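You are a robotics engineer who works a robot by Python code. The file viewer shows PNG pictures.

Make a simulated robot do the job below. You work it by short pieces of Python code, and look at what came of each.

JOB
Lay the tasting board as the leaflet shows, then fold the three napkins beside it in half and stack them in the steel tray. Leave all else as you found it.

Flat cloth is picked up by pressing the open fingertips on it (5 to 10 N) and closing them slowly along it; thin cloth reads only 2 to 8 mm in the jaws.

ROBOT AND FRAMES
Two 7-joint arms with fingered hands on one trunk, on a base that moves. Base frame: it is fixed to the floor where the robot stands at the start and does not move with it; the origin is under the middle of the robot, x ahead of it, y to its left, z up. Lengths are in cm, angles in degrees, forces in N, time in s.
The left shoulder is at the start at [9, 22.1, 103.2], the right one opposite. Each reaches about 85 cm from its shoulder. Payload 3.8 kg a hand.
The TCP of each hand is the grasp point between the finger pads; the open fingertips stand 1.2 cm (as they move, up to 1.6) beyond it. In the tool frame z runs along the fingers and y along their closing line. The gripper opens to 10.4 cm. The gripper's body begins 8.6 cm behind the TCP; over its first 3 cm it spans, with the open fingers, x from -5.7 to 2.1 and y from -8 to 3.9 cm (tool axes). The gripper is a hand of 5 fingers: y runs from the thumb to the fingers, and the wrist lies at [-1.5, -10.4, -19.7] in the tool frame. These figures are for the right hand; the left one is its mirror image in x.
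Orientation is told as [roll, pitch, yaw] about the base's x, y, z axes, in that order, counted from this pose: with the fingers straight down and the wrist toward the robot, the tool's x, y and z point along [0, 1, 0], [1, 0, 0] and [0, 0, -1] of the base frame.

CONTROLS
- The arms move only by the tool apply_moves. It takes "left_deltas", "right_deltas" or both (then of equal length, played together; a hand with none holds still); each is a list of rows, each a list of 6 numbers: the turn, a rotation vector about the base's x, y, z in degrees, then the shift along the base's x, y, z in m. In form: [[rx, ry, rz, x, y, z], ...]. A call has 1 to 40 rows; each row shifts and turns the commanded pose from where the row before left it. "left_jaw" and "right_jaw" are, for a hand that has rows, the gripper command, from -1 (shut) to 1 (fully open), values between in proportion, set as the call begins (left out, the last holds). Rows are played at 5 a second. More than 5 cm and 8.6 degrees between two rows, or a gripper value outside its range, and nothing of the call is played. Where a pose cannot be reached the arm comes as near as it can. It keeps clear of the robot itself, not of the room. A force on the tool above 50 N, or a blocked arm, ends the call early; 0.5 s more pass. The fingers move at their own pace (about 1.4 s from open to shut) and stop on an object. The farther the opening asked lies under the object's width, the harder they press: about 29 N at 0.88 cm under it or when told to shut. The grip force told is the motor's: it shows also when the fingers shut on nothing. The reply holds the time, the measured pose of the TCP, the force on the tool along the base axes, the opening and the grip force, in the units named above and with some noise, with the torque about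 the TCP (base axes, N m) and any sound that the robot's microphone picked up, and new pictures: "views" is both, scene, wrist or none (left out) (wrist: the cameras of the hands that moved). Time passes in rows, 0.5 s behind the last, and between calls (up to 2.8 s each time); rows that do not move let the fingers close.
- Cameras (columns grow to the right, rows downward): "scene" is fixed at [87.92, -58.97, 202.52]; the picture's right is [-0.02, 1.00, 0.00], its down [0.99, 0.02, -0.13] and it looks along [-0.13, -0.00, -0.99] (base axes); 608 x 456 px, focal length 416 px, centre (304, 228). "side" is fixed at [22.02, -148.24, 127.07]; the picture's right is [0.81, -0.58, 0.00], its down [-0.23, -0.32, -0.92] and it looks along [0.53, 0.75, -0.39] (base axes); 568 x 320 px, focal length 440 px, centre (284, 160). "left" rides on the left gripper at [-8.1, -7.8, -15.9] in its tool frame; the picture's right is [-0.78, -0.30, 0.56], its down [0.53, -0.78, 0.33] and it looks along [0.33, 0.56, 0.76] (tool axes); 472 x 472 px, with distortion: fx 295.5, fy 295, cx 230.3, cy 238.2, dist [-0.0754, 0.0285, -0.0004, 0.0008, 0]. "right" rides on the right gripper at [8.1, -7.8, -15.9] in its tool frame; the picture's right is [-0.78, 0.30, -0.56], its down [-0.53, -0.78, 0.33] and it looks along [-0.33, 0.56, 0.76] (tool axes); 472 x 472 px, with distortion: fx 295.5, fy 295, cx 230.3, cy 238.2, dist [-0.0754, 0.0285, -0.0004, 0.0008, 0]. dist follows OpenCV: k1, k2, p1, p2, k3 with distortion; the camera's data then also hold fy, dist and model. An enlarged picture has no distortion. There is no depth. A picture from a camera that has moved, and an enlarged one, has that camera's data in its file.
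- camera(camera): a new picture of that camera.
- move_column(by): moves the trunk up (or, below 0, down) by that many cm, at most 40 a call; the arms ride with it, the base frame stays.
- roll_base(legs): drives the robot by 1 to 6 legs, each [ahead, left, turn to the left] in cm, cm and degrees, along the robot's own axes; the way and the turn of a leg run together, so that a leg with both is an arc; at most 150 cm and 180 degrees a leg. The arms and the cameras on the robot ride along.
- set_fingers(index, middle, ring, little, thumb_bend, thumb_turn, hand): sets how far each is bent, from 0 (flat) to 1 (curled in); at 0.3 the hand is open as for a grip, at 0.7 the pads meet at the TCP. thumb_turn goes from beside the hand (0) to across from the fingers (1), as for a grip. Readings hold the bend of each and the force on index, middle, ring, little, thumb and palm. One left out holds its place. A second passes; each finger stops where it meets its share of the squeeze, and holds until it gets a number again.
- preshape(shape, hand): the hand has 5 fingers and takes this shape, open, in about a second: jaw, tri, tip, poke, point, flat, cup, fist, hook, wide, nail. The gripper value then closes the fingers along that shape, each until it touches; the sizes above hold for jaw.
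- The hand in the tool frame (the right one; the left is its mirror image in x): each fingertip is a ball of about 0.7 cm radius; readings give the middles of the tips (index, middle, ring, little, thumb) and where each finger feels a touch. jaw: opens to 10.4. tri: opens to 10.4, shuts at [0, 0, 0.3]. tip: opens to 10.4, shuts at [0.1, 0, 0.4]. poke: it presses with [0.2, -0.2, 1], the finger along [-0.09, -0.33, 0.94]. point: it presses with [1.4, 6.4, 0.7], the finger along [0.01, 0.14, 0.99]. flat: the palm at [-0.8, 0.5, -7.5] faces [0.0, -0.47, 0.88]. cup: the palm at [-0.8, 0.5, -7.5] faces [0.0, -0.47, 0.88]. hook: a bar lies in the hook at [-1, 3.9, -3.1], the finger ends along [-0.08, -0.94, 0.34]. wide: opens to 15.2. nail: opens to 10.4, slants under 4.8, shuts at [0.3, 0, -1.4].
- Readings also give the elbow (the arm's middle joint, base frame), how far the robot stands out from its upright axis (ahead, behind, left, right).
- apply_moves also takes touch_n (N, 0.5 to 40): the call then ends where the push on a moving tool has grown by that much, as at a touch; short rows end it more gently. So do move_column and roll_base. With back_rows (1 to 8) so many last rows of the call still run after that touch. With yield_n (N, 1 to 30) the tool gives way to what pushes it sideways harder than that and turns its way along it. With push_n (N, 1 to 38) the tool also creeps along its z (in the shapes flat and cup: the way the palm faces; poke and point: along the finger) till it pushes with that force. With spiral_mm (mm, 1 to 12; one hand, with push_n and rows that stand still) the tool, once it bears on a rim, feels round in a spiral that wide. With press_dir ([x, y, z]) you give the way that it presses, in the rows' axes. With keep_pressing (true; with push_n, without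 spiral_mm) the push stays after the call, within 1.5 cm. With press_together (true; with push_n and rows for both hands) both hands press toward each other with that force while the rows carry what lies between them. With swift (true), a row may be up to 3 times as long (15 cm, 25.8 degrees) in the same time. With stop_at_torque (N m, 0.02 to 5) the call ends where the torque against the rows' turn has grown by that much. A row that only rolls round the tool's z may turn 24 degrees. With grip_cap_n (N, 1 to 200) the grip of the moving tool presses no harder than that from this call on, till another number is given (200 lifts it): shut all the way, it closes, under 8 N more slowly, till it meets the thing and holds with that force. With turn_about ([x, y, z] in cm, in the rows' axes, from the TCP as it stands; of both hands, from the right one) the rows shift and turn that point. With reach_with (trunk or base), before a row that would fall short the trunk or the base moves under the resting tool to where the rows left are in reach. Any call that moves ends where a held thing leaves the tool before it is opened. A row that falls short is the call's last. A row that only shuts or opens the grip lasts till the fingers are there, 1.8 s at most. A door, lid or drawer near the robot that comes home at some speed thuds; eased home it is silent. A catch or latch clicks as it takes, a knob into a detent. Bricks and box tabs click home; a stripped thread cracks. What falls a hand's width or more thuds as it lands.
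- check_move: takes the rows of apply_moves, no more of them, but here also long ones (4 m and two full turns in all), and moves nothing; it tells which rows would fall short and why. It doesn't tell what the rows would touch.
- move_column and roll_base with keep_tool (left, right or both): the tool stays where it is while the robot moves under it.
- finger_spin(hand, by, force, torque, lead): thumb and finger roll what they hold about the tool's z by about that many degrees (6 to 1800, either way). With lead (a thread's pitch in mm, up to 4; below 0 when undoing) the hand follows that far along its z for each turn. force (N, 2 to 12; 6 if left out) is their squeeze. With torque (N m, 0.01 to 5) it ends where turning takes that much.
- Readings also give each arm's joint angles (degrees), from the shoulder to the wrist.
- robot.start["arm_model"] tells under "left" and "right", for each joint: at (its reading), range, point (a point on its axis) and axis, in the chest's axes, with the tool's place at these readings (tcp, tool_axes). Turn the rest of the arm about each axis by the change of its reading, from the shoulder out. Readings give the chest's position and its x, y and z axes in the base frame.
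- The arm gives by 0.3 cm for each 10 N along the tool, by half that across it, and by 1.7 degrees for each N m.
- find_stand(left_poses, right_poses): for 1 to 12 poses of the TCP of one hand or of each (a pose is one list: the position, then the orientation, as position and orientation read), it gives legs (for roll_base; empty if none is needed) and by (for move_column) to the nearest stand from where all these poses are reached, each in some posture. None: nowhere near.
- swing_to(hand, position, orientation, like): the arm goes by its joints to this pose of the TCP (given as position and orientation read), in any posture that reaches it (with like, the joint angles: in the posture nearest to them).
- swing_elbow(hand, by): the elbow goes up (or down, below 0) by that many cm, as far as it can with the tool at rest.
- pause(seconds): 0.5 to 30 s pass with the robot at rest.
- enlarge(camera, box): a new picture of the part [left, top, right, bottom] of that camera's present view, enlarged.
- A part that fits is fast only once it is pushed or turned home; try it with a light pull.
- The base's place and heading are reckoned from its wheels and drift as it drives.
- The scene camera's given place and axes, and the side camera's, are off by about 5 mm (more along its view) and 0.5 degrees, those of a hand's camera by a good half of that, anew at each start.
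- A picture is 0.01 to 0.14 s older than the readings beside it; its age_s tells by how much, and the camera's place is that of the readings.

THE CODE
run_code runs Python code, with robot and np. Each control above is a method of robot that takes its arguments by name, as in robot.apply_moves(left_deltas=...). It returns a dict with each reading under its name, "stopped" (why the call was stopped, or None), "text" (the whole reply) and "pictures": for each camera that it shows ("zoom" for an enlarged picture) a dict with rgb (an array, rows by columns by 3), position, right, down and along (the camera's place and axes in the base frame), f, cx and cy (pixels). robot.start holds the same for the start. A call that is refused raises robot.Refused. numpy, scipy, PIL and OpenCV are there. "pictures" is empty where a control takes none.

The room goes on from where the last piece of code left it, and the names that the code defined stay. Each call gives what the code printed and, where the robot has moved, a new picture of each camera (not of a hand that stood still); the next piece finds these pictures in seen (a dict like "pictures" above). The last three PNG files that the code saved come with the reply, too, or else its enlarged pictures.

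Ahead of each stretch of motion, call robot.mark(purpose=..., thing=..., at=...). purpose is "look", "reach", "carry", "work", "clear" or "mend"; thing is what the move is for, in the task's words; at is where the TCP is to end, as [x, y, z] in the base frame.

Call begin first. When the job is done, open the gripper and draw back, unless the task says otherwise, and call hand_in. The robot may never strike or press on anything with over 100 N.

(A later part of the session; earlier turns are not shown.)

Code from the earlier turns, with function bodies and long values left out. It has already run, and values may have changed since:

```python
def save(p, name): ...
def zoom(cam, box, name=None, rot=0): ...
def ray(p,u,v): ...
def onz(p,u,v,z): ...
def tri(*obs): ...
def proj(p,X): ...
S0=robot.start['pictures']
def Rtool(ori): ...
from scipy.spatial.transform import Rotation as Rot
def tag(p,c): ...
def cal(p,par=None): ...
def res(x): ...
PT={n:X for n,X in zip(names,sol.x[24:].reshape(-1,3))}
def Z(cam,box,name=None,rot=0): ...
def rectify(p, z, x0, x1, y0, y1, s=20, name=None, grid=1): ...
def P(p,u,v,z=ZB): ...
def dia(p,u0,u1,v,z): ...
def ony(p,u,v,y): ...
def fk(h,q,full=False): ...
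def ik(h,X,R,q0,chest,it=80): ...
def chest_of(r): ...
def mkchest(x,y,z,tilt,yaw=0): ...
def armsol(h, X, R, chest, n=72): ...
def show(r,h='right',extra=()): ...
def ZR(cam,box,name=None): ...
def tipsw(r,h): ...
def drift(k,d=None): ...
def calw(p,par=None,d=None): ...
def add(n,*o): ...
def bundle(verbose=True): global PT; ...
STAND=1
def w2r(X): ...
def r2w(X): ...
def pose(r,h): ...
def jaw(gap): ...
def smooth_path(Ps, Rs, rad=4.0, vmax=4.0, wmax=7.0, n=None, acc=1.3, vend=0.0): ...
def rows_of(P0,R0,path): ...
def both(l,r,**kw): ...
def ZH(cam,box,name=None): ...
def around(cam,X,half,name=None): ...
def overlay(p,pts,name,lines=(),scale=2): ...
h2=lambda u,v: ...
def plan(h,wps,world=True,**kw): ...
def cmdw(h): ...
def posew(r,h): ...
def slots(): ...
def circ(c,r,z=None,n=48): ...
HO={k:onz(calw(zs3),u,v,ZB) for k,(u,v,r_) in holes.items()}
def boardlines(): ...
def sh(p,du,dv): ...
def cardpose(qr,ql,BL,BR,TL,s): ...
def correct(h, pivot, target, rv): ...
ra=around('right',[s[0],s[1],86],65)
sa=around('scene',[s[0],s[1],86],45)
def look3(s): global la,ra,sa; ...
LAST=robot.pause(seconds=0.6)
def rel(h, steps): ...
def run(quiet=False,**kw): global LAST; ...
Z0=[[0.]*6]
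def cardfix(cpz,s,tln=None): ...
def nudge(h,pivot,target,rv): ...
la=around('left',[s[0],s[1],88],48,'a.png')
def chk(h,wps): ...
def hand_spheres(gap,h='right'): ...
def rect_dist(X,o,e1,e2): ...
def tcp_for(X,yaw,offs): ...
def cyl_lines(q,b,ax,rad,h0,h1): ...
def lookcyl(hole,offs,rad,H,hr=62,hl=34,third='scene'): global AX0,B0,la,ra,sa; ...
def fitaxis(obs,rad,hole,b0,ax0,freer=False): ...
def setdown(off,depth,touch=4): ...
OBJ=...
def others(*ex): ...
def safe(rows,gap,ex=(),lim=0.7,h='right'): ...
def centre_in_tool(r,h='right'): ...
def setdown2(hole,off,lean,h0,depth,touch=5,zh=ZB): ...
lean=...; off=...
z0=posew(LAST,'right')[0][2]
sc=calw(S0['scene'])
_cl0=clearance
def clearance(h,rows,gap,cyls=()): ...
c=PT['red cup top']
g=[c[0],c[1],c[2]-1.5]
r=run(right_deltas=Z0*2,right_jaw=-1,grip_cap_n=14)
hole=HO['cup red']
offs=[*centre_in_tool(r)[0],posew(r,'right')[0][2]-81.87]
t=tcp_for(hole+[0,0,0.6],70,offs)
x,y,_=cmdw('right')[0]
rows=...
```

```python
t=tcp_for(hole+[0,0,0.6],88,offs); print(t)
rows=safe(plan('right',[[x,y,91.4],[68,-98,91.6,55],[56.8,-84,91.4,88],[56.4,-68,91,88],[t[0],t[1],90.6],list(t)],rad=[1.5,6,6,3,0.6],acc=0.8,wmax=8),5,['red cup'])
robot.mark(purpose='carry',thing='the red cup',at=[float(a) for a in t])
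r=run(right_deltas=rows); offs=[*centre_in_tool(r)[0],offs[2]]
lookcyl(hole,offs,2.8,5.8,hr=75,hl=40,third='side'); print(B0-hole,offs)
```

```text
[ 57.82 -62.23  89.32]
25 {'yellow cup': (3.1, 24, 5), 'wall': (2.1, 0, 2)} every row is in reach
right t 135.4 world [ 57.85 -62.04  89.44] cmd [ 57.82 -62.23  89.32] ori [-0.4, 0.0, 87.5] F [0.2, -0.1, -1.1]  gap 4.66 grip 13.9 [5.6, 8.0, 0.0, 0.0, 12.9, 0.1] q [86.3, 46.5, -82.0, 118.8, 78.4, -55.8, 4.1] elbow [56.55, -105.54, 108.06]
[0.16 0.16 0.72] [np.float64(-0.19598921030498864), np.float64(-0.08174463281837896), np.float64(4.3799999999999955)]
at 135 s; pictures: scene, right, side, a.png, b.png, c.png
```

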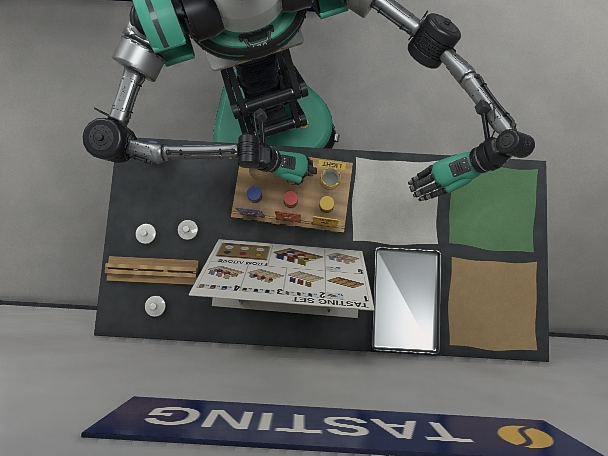

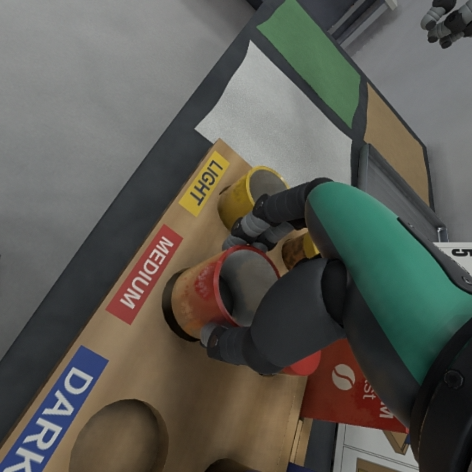

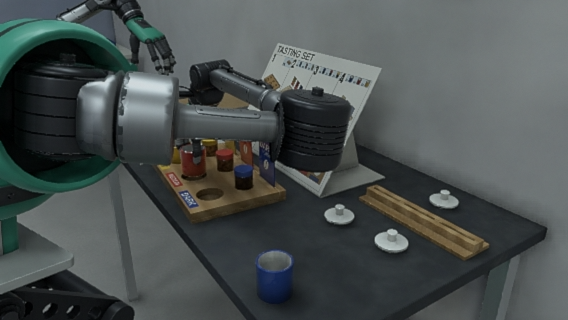

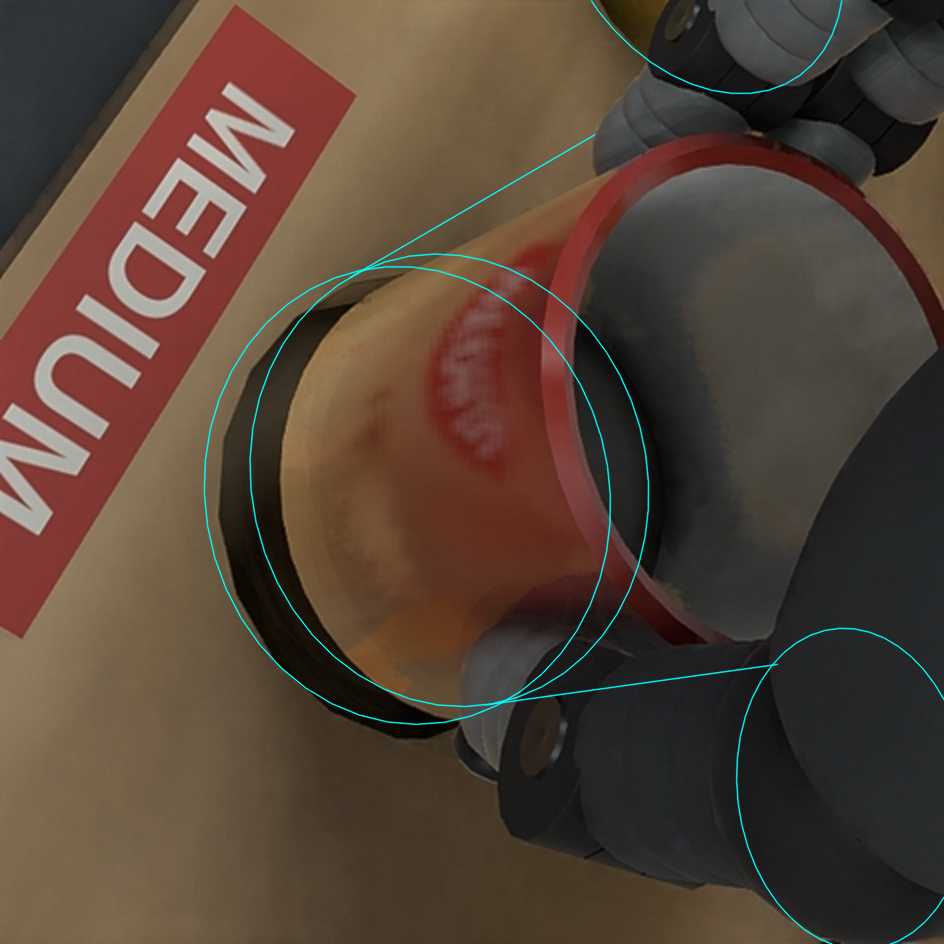

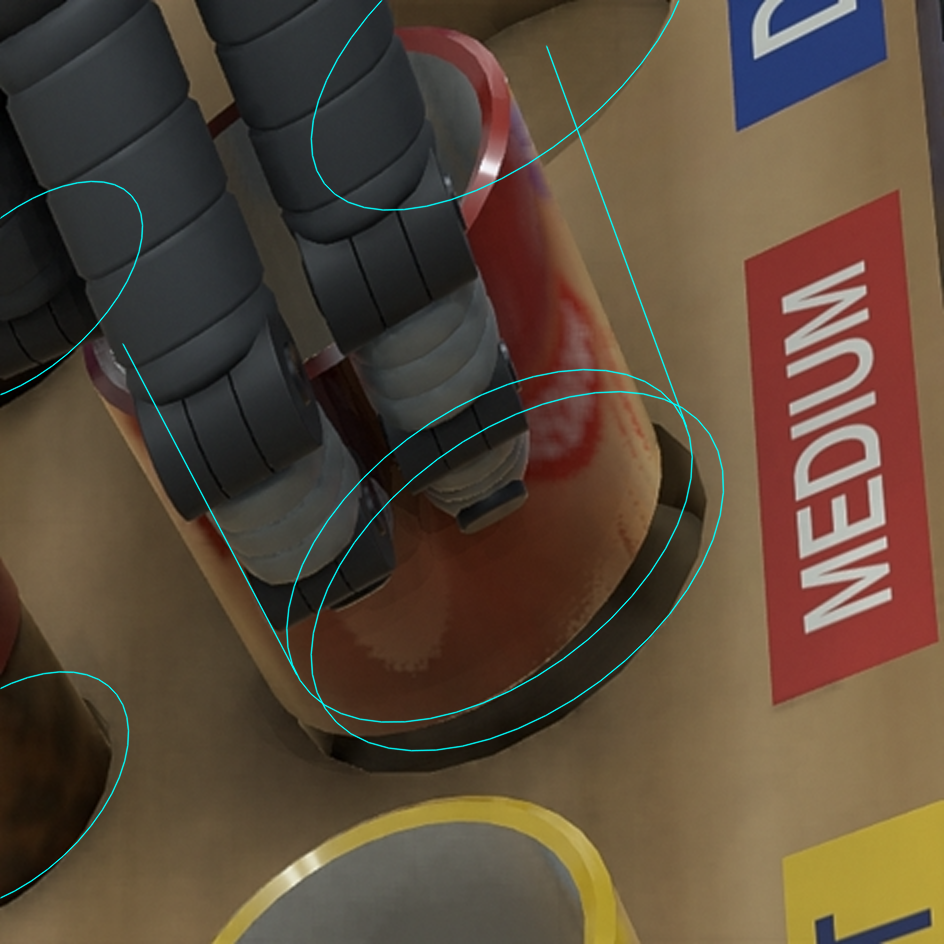

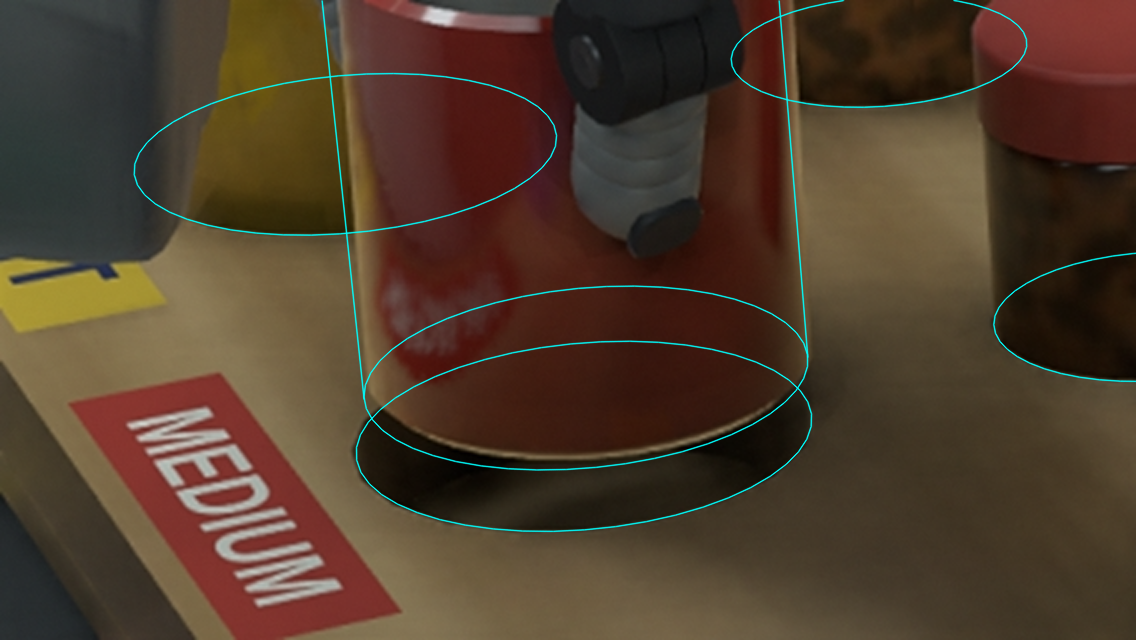

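```python
off,lean=fitaxis([(sh(ra,14,13),[(400,277),(590,183)]),(sh(la,-18,21),[(105,405),(280,700),(520,110),(650,420)]),(sh(sa,0,0),[(340,20),(366,380),(795,10),(808,340)])],2.8,hole,B0,AX0)
assert np.linalg.norm(off)<0.45 and np.linalg.norm(lean)<0.07
z0=posew(LAST,'right')[0][2]
r=setdown2(hole,off*0.8,lean*0.9,0.72,1.7); print('sank',z0-posew(LAST,'right')[0][2], 'bottom',posew(LAST,'right')[0][2]-offs[2])
a=around('side',hole+[0,0,2],40,'a.png');a=around('left',hole+[0,0,1],42,'b.png')
```

```text
offset [0.19 0.16] lean deg [ 1.66 -0.11] r 2.783 res [-0.02 -0.02  0.01 -0.01  0.   -0.02  0.04  0.02  0.   -0.01  0.04 -0.   -0.02]
right t 138.1 world [ 57.58 -62.25  87.04] cmd [ 57.54 -62.34  87.04] ori [-1.7, -0.2, 87.5] F [0.1, 0.5, 0.4]  gap 4.62 grip 14.0 [5.7, 8.2, 0.0, 0.1, 13.0, 0.1] q [83.9, 47.0, -83.6, 119.7, 73.5, -53.9, 5.1] elbow [56.01, -105.8, 106.88]
STOP stopped in row 11 (right hand): the force on the tool changed by as much as was asked; the commanded pose now lies on the row's line, as far along as the tool got
sank 2.3999999999999915 bottom 82.66000000000001
at 138 s; pictures: scene, right, side, a.png, b.png
```

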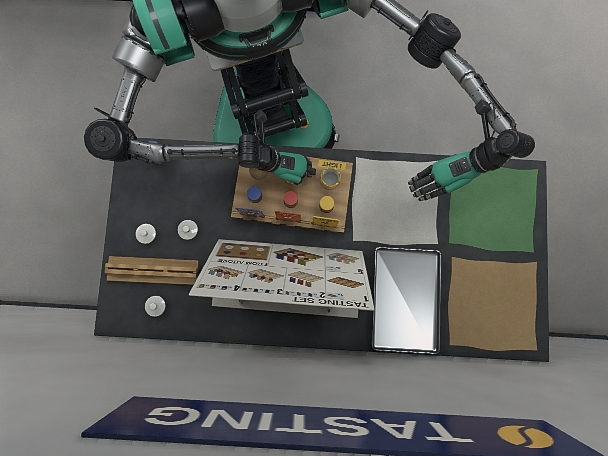

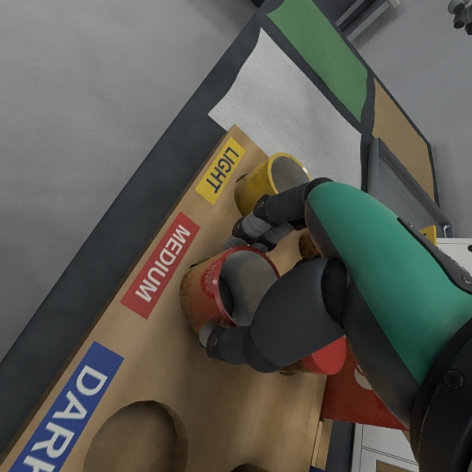

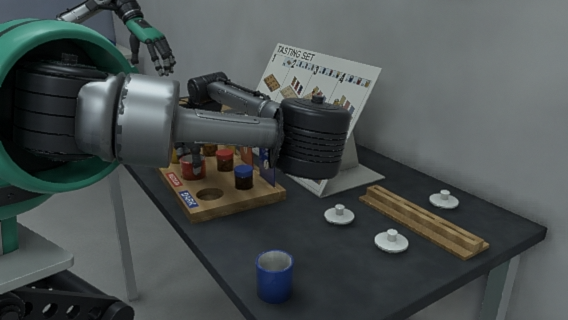

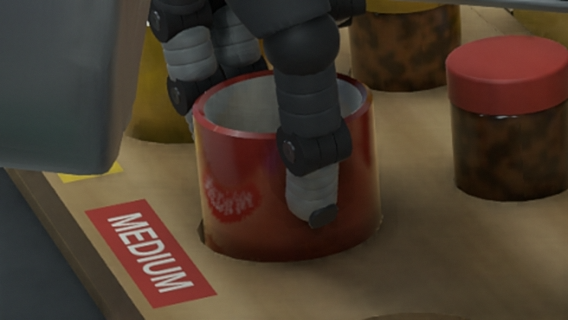

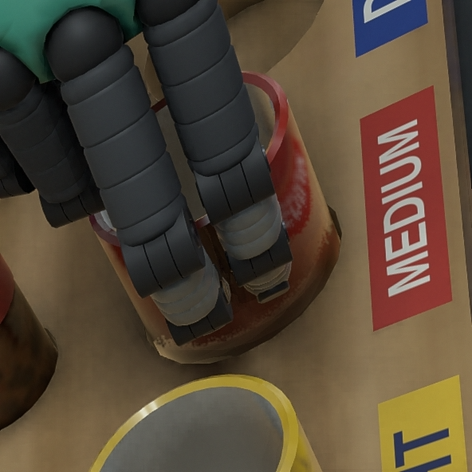

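```python
OBJ['red cup']=(HO['cup red'],2.8,88.6)
x,y,_=cmdw('right')[0]
c=PT['blue cup top']; g=[c[0],c[1],c[2]-1.5]
rows=safe(plan('right',[[x,y,91.6],[55.5,-84,92.5,100],[g[0],g[1],91.5,100],g],rad=[1.2,6,2],acc=0.9),7.6,['blue cup','red cup'])
robot.mark(purpose='clear',thing='the red cup',at=[x,y,91])
r=run(right_deltas=Z0,right_jaw=jaw(7.4))
robot.mark(purpose='reach',thing='the blue cup',at=g)
r=run(right_deltas=rows); assert not r['stopped']
assert np.linalg.norm(posew(r,'right')[0]-g)<0.6
r=run(right_deltas=Z0*2,right_jaw=-1,grip_cap_n=14); print(r['right_fingertips'],centre_in_tool(r)); assert 4<r['right_finger_gap']<5.8
hole=HO['cup blue']; offs=[*centre_in_tool(r)[0],posew(r,'right')[0][2]-81.87]
t=tcp_for(hole+[0,0,0.6],100,offs); print(t)
x,y,_=cmdw('right')[0]
rows=safe(plan('right',[[x,y,91.0],[t[0],t[1],90.8],list(t)],rad=[2,1],acc=0.8,wmax=8),5,['blue cup'])
robot.mark(purpose='carry',thing='the blue cup',at=[float(a) for a in t])
r=run(right_deltas=rows); offs=[*centre_in_tool(r)[0],offs[2]]
lookcyl(hole,offs,2.8,5.8,hr=75,hl=40,third='side'); print(B0-hole,offs)
```

```text
17 {'red jar': (3.4, 0, 12), 'yellow cup': (1.6, 0, 5)} every row is in reach
right t 139.7 world [ 57.58 -62.25  87.  ] cmd [ 57.54 -62.34  87.04] ori [-1.6, -0.2, 87.5] F [-0.7, 0.1, -0.5] [-0.17, -0.07, 0.53] gap 7.53 grip 0.0 [0.1, 0.0, 0.0, 0.1, 0.1, 0.0] q [83.8, 47.0, -83.7, 119.7, 73.5, -53.8, 5.0] elbow [56.29, -106.06, 106.87]
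right t 143.5 world [  52.24 -103.52   86.26] cmd [  52.15 -103.46   86.26] ori [-0.1, -0.1, 99.4] F [-0.4, -0.2, -0.2]  gap 7.44 grip 0.0 [0.0, 0.0, 0.1, 0.0, 0.1, 0.0] q [82.2, 124.2, -92.0, 128.5, 127.0, -66.2, -90.3] elbow [25.57, -123.72, 116.77]
right t 145.2 world [  52.23 -103.52   86.27] cmd [  52.15 -103.46   86.26] ori [-0.1, -0.1, 99.4] F [-0.1, -0.2, -0.5] [-0.2, 0.16, -0.05] gap 4.78 grip 14.1 [6.4, 6.7, 0.0, 0.0, 12.8, 0.1] q [82.2, 124.3, -91.9, 128.6, 127.0, -66.2, -90.3] elbow [25.57, -123.72, 116.77]
[[0.87, 2.99, 0.43], [-0.98, 2.97, 0.49], [-2.52, -0.69, -5.91], [-3.67, -0.78, -6.53], [0.0, -3.37, 0.26]] (array([-0.02, -0.13]), np.float64(3.242503365311245))
[ 56.65 -72.62  89.34]
14 {'red cup': (3.1, 13, 5)} every row is in reach
right t 148.5 world [ 56.63 -72.55  89.35] cmd [ 56.65 -72.62  89.34] ori [0.0, 0.0, 99.4] F [0.4, -0.6, -0.6]  gap 4.74 grip 13.8 [6.5, 7.4, 0.0, 0.1, 13.4, 0.0] q [82.4, 67.0, -78.3, 127.9, 96.4, -56.2, -24.0] elbow [51.15, -114.6, 108.87]
[0.07 0.06 0.61] [np.float64(-0.11601326353569569), np.float64(-0.15664605623501), np.float64(4.3999999999999915)]
at 149 s; pictures: scene, right, side, a.png, b.png, c.png
```

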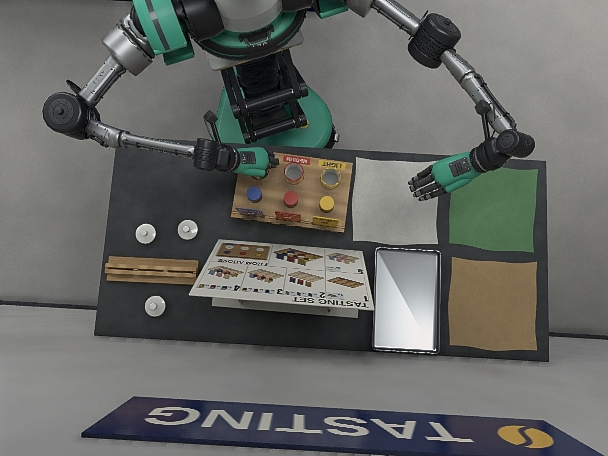

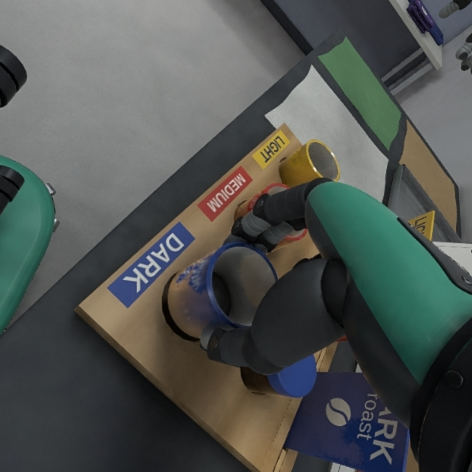

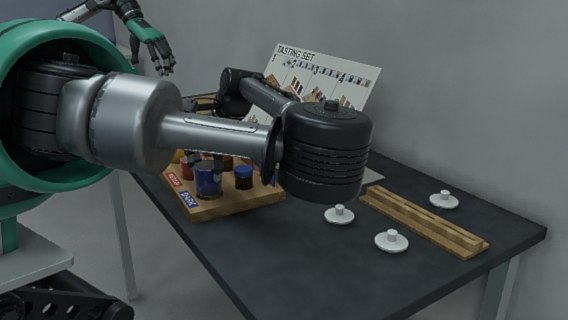

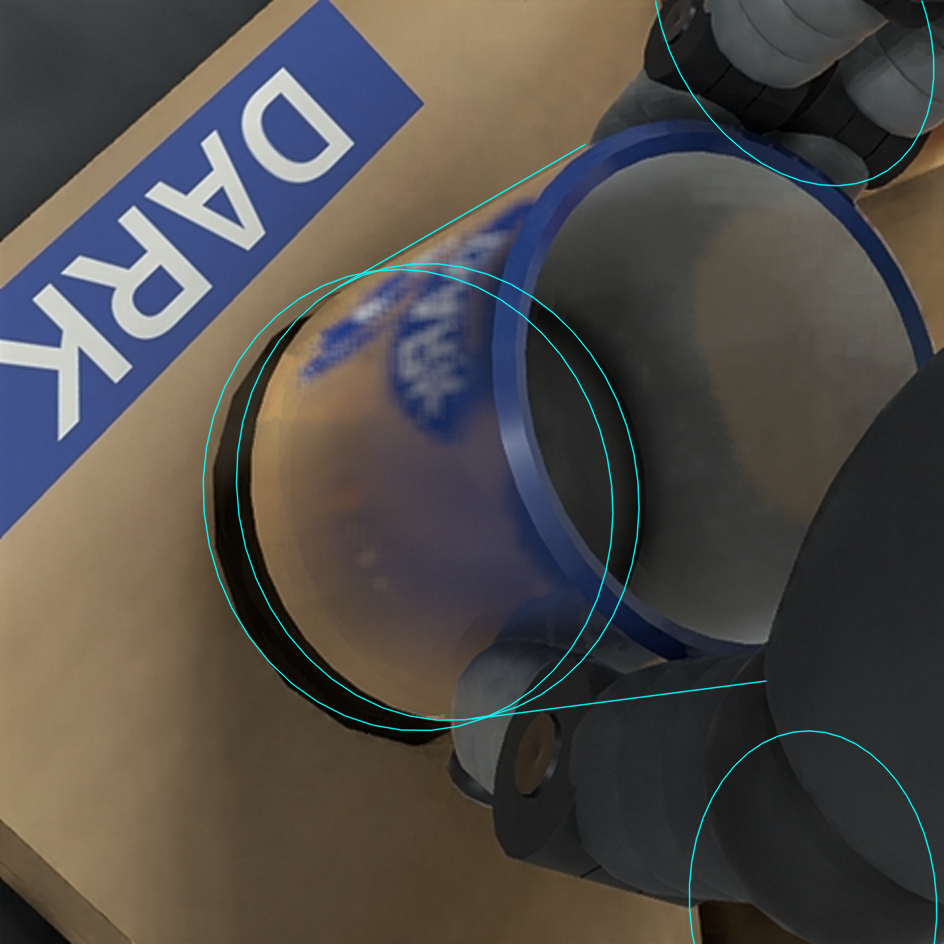

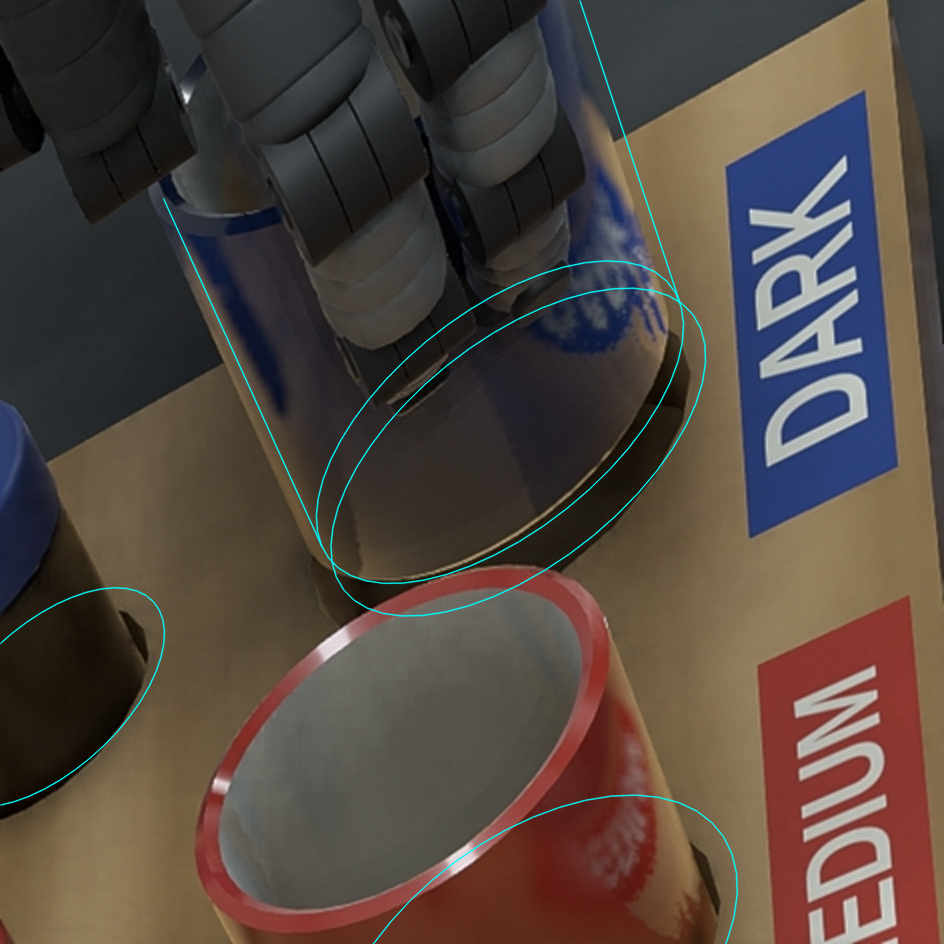

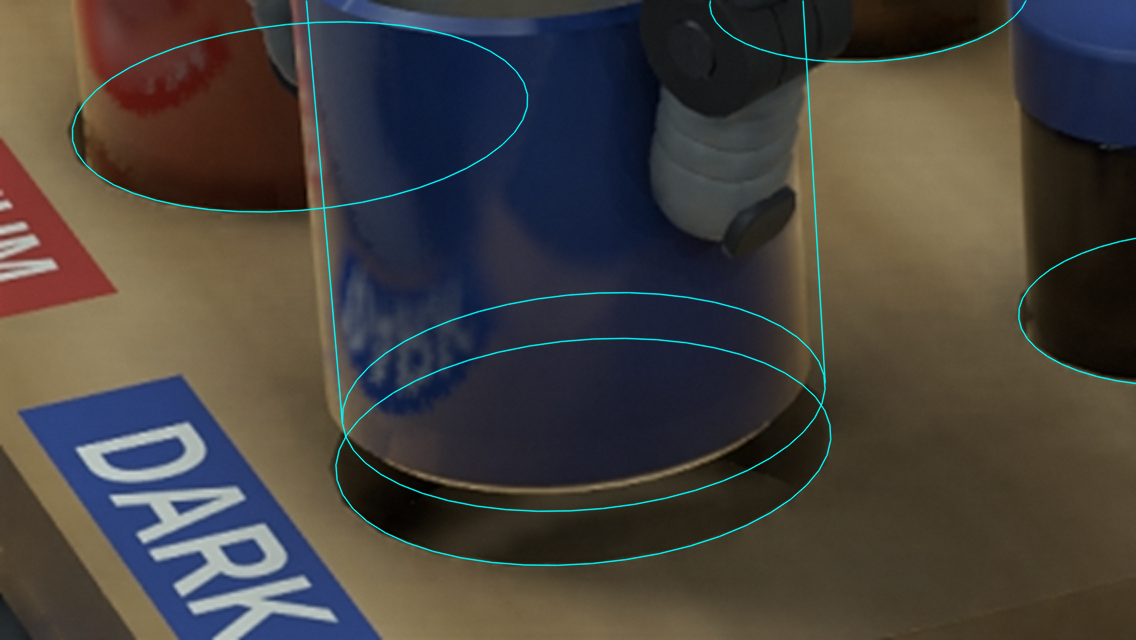

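```python
off,lean=fitaxis([(sh(ra,8,13),[(360,281),(550,170)]),(sh(la,-16,22),[(165,230),(305,540),(585,60),(662,300)]),(sh(sa,-3,1),[(300,110),(326,400),(799,150),(808,350)])],2.8,hole,B0,AX0)
assert np.linalg.norm(off)<0.45 and np.linalg.norm(lean)<0.07
z0=posew(LAST,'right')[0][2]
r=setdown2(hole,off*0.8,lean*0.7,0.65,1.7); print('sank',z0-posew(LAST,'right')[0][2], 'bottom',posew(LAST,'right')[0][2]-offs[2])
a=around('side',hole+[0,0,2],40,'a.png');a=around('side',PT['lidB knob']-[0,0,1],28,'b.png'); zk=a
```

```text
offset [-0.05  0.1 ] lean deg [-0.09 -0.38] r 2.785 res [-0.   -0.01 -0.01 -0.02 -0.01 -0.03  0.03  0.02  0.03 -0.   -0.   -0.01 -0.01]
right t 151.2 world [ 56.56 -72.73  87.03] cmd [ 56.7  -72.68  87.03] ori [-0.1, 0.0, 99.4] F [-0.7, 0.2, 0.0]  gap 4.66 grip 14.3 [6.8, 6.7, 0.0, 0.1, 13.2, 0.0] q [79.7, 66.8, -79.7, 127.3, 93.6, -53.9, -25.0] elbow [50.97, -114.25, 108.17]
STOP stopped in row 11 (right hand): the force on the tool changed by as much as was asked; the commanded pose now lies on the row's line, as far along as the tool got
sank 2.319999999999993 bottom 82.63000000000001
at 151 s; pictures: scene, right, side, a.png, b.png
```

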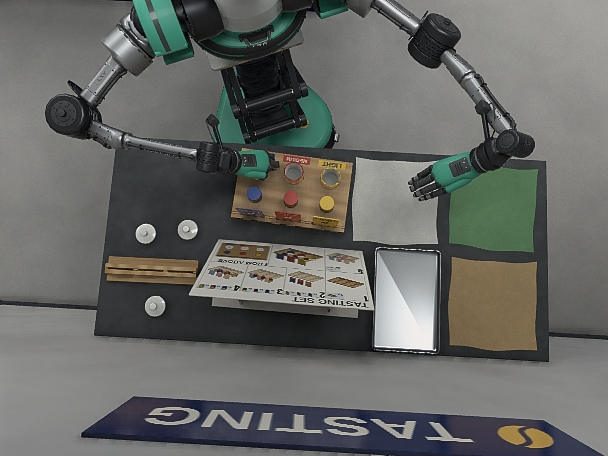

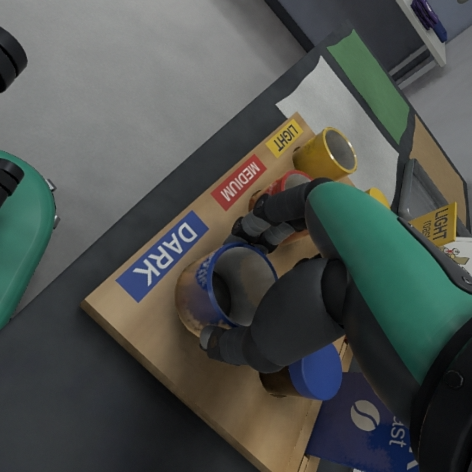

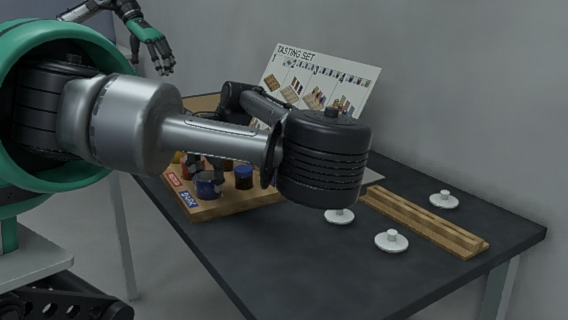

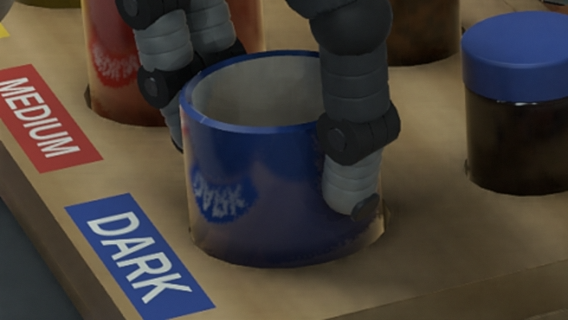

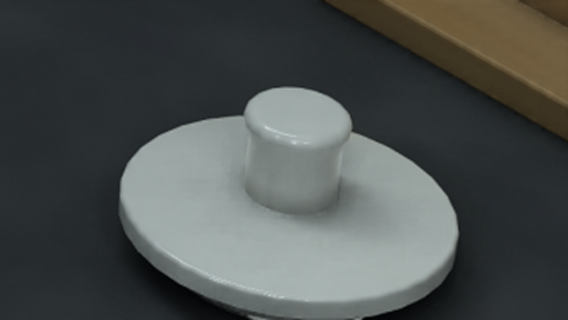

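```python
OBJ['blue cup']=(HO['cup blue'],2.8,88.6)
x,y,_=cmdw('right')[0]
c=PT['lidA knob']; g=[c[0],c[1],84.6]
rows=safe(plan('right',[[x,y,91.6],[61,-86,92,90],[g[0],g[1],89,80],g],rad=[1.2,6,2],acc=0.9),7.4,['blue cup','lidA'])
robot.mark(purpose='clear',thing='the blue cup',at=[x,y,91])
r=run(right_deltas=Z0,right_jaw=jaw(7.4))
# rise clear with the fingers still wide, narrow them on the way
robot.mark(purpose='reach',thing='a white lid',at=g)
r=run(right_deltas=rows[:4]); r=run(right_deltas=rows[4:],right_jaw=jaw(3.8)); assert not r['stopped']
print(r['right_fingertips'])
a=around('right',c,70,'a.png'); a=around('left',c,30,'b.png')
```

```text
14 {'leaflet': (3.8, 13, 5), 'blue jar': (3.3, 0, 12), 'red cup': (1.6, 0, 5)} every row is in reach
right t 152.9 world [ 56.59 -72.78  87.  ] cmd [ 56.7  -72.68  87.03] ori [-0.1, -0.1, 99.4] F [0.2, -0.3, -1.0] [-0.1, 0.1, 0.34] gap 7.63 grip 0.1 [0.0, 0.0, 0.0, 0.1, 0.0, 0.0] q [79.6, 66.9, -79.7, 127.2, 93.7, -53.8, -25.2] elbow [50.99, -114.59, 108.06]
right t 154.2 world [ 57.66 -75.46  91.63] cmd [ 57.65 -75.63  91.69] ori [-0.3, -0.2, 97.1] F [0.5, -0.7, -0.2]  gap 7.63 grip 0.0 [0.0, 0.1, 0.1, 0.0, 0.0, 0.1] q [82.2, 73.3, -74.1, 129.3, 101.1, -58.4, -26.5] elbow [48.99, -116.84, 110.04]
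right t 156.8 world [ 74.66 -92.9   84.64] cmd [ 74.6  -93.05  84.6 ] ori [-0.4, -0.2, 79.5] F [0.0, 0.5, 0.8]  gap 3.76 grip 0.1 [0.0, 0.1, 0.1, 0.0, 0.1, 0.1] q [71.5, 81.4, -72.5, 96.0, 115.9, -56.4, -57.7] elbow [45.27, -119.28, 109.95]
[[0.81, 2.55, 0.35], [-0.91, 2.64, 0.37], [-2.56, -0.64, -5.48], [-3.61, -0.94, -6.22], [0.13, -2.68, 0.33]]
at 157 s; pictures: scene, right, side, a.png, b.png
```

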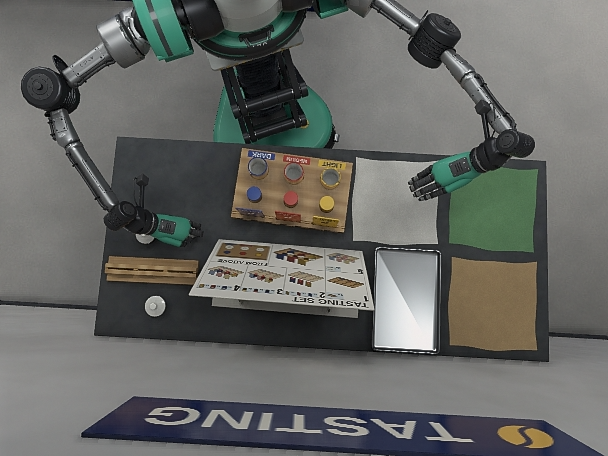

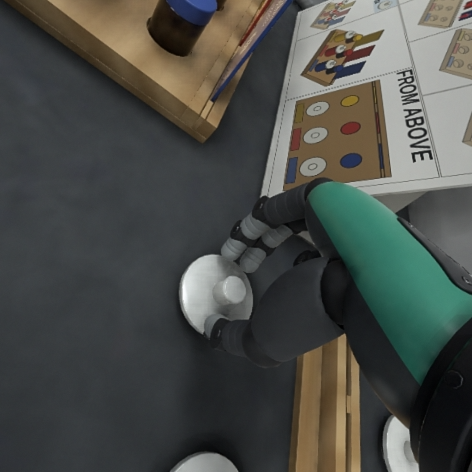

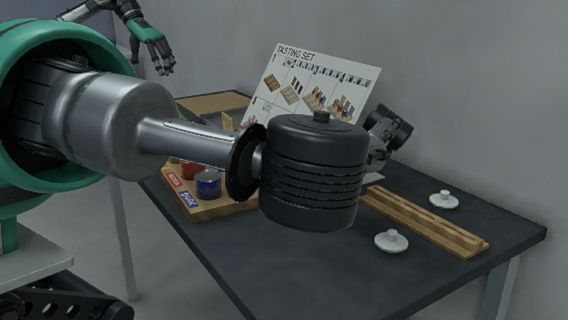

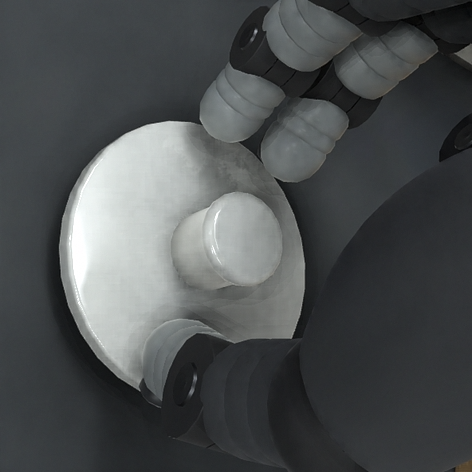

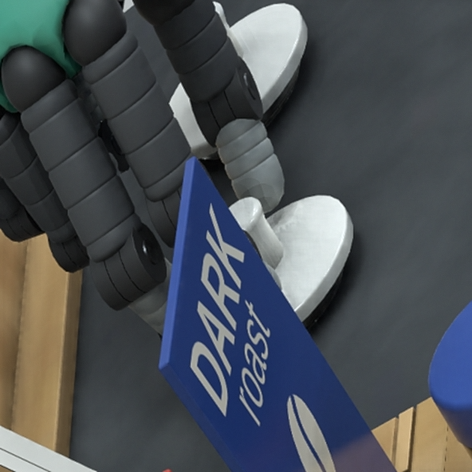

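```python
r=run(right_deltas=Z0*2,right_jaw=-1,grip_cap_n=8); print(r['right_fingertips'],centre_in_tool(r),r.get('right_touch'))
assert r['right_finger forces'][4]>3
a=around('right',c,70,'a.png')
```

```text
right t 158.7 world [ 74.65 -92.91  84.66] cmd [ 74.6  -93.05  84.6 ] ori [-0.4, -0.2, 79.5] F [-0.2, -0.5, -0.1] [-0.02, 0.06, 0.25] gap 0.87 grip 5.3 [2.7, 3.4, 0.1, 0.0, 6.0, 0.1] q [71.6, 81.5, -72.5, 96.0, 115.9, -56.4, -57.7] elbow [45.27, -119.28, 109.95]
[[0.93, 1.02, 0.34], [-0.74, 1.24, 0.34], [-2.59, -0.7, -5.72], [-3.53, -0.84, -6.32], [0.08, -1.44, 0.28]] (array([ 0.02, -0.02]), np.float64(1.4303180189751143)) [[0.58, 0.62, 0.28], [-0.61, 0.71, 0.43], None, None, [0.05, -0.92, 0.34]]
at 159 s; pictures: scene, right, side, a.png
```

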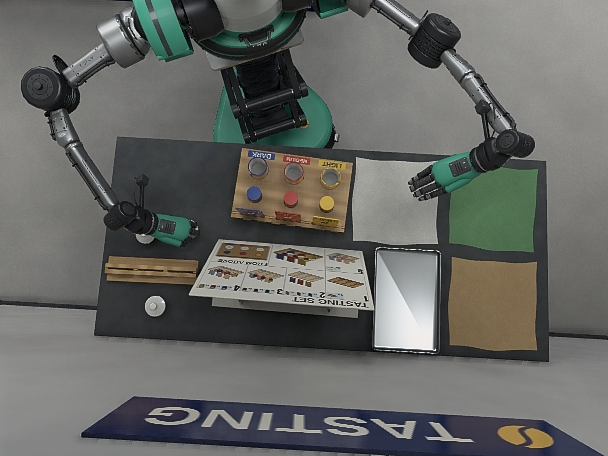

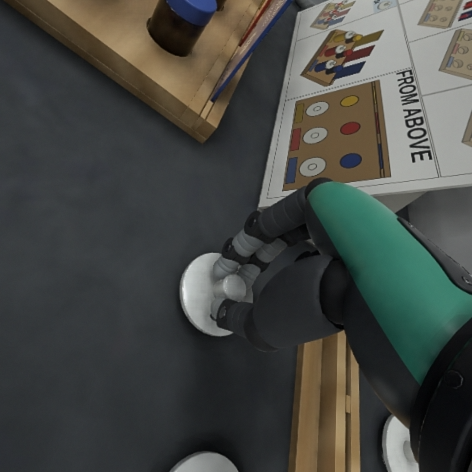

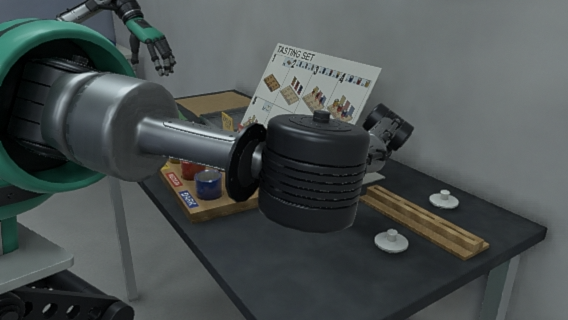

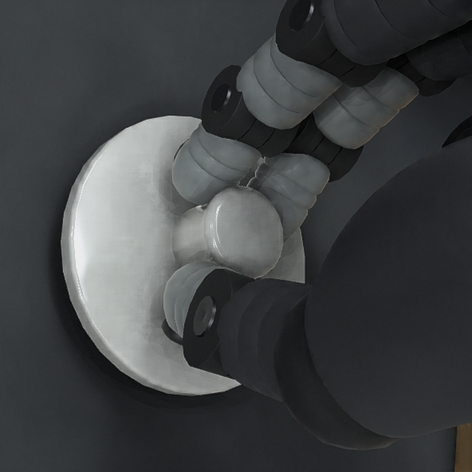

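```python
ZC=88.57
sb=ZR('scene',[238,150,350,234])
overlay(sb,[],'d.png',[circ(HO['cup '+k],2.8,ZC) for k in('blue','red','yellow')]+[circ(HO['jar '+k],2.07,88.42) for k in('blue','red','yellow')])
hole=HO['cup yellow']; offs=[*centre_in_tool(r)[0],posew(r,'right')[0][2]-81.87]
t=tcp_for([hole[0],hole[1],ZC+0.6],88,offs); print(t)
x,y,_=cmdw('right')[0]
rows=safe(plan('right',[[x-1,y,89.5],[60,-86,93.5,88],[58.3,-62,93.5],[t[0],t[1],93.2],list(t)],rad=[2,6,3,0.7],acc=0.8,wmax=8),1.2,['lidA'])
robot.mark(purpose='carry',thing='a white lid',at=[float(a) for a in t])
r=run(right_deltas=rows); offs=[*centre_in_tool(r)[0],offs[2]]
def looklid(hole,offs):
    global ra,la,sa,B0,AX0
    Pm,Rm=posew(LAST,'right'); B0=Pm+Rm@np.array(offs); AX0=-Rm[:,2]
    c_=np.array([hole[0],hole[1],ZC]); ra=around('right',c_-[0,0,.5],80); la=around('left',c_-[0,0,1],42); sa=around('side',c_-[0,0,.5],32)
    for p,n in((ra,'a.png'),(la,'b.png'),(sa,'c.png')):
        q=calw(p); overlay(p,[],n,[circ(hole,2.875),circ(hole,2.8,ZC)]+cyl_lines(q,B0,AX0,2.9,0.93,1.3)[:1])
    print(B0-c_,offs)
looklid(hole,offs)
```

```text
[ 59.14 -51.84  91.96]
19 {'blue cup': (3.8, 9, 0), 'red cup': (3.8, 14, 15), 'yellow cup': (2.3, 18, 0)} every row is in reach
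right t 163.0 world [ 59.01 -51.86  92.04] cmd [ 59.14 -51.84  91.96] ori [-0.1, -0.2, 87.3] F [-0.5, -0.1, 0.3]  gap 0.86 grip 5.8 [3.0, 3.5, 0.0, 0.0, 5.3, 0.0] q [89.9, 26.1, -80.6, 100.1, 78.7, -59.3, 5.7] elbow [58.6, -95.68, 108.17]
[-0.12 -0.07  0.68] [np.float64(0.011008100066122985), np.float64(-0.07596649768569544), np.float64(2.789999999999992)]
at 163 s; pictures: scene, right, side, a.png, b.png, c.png
```

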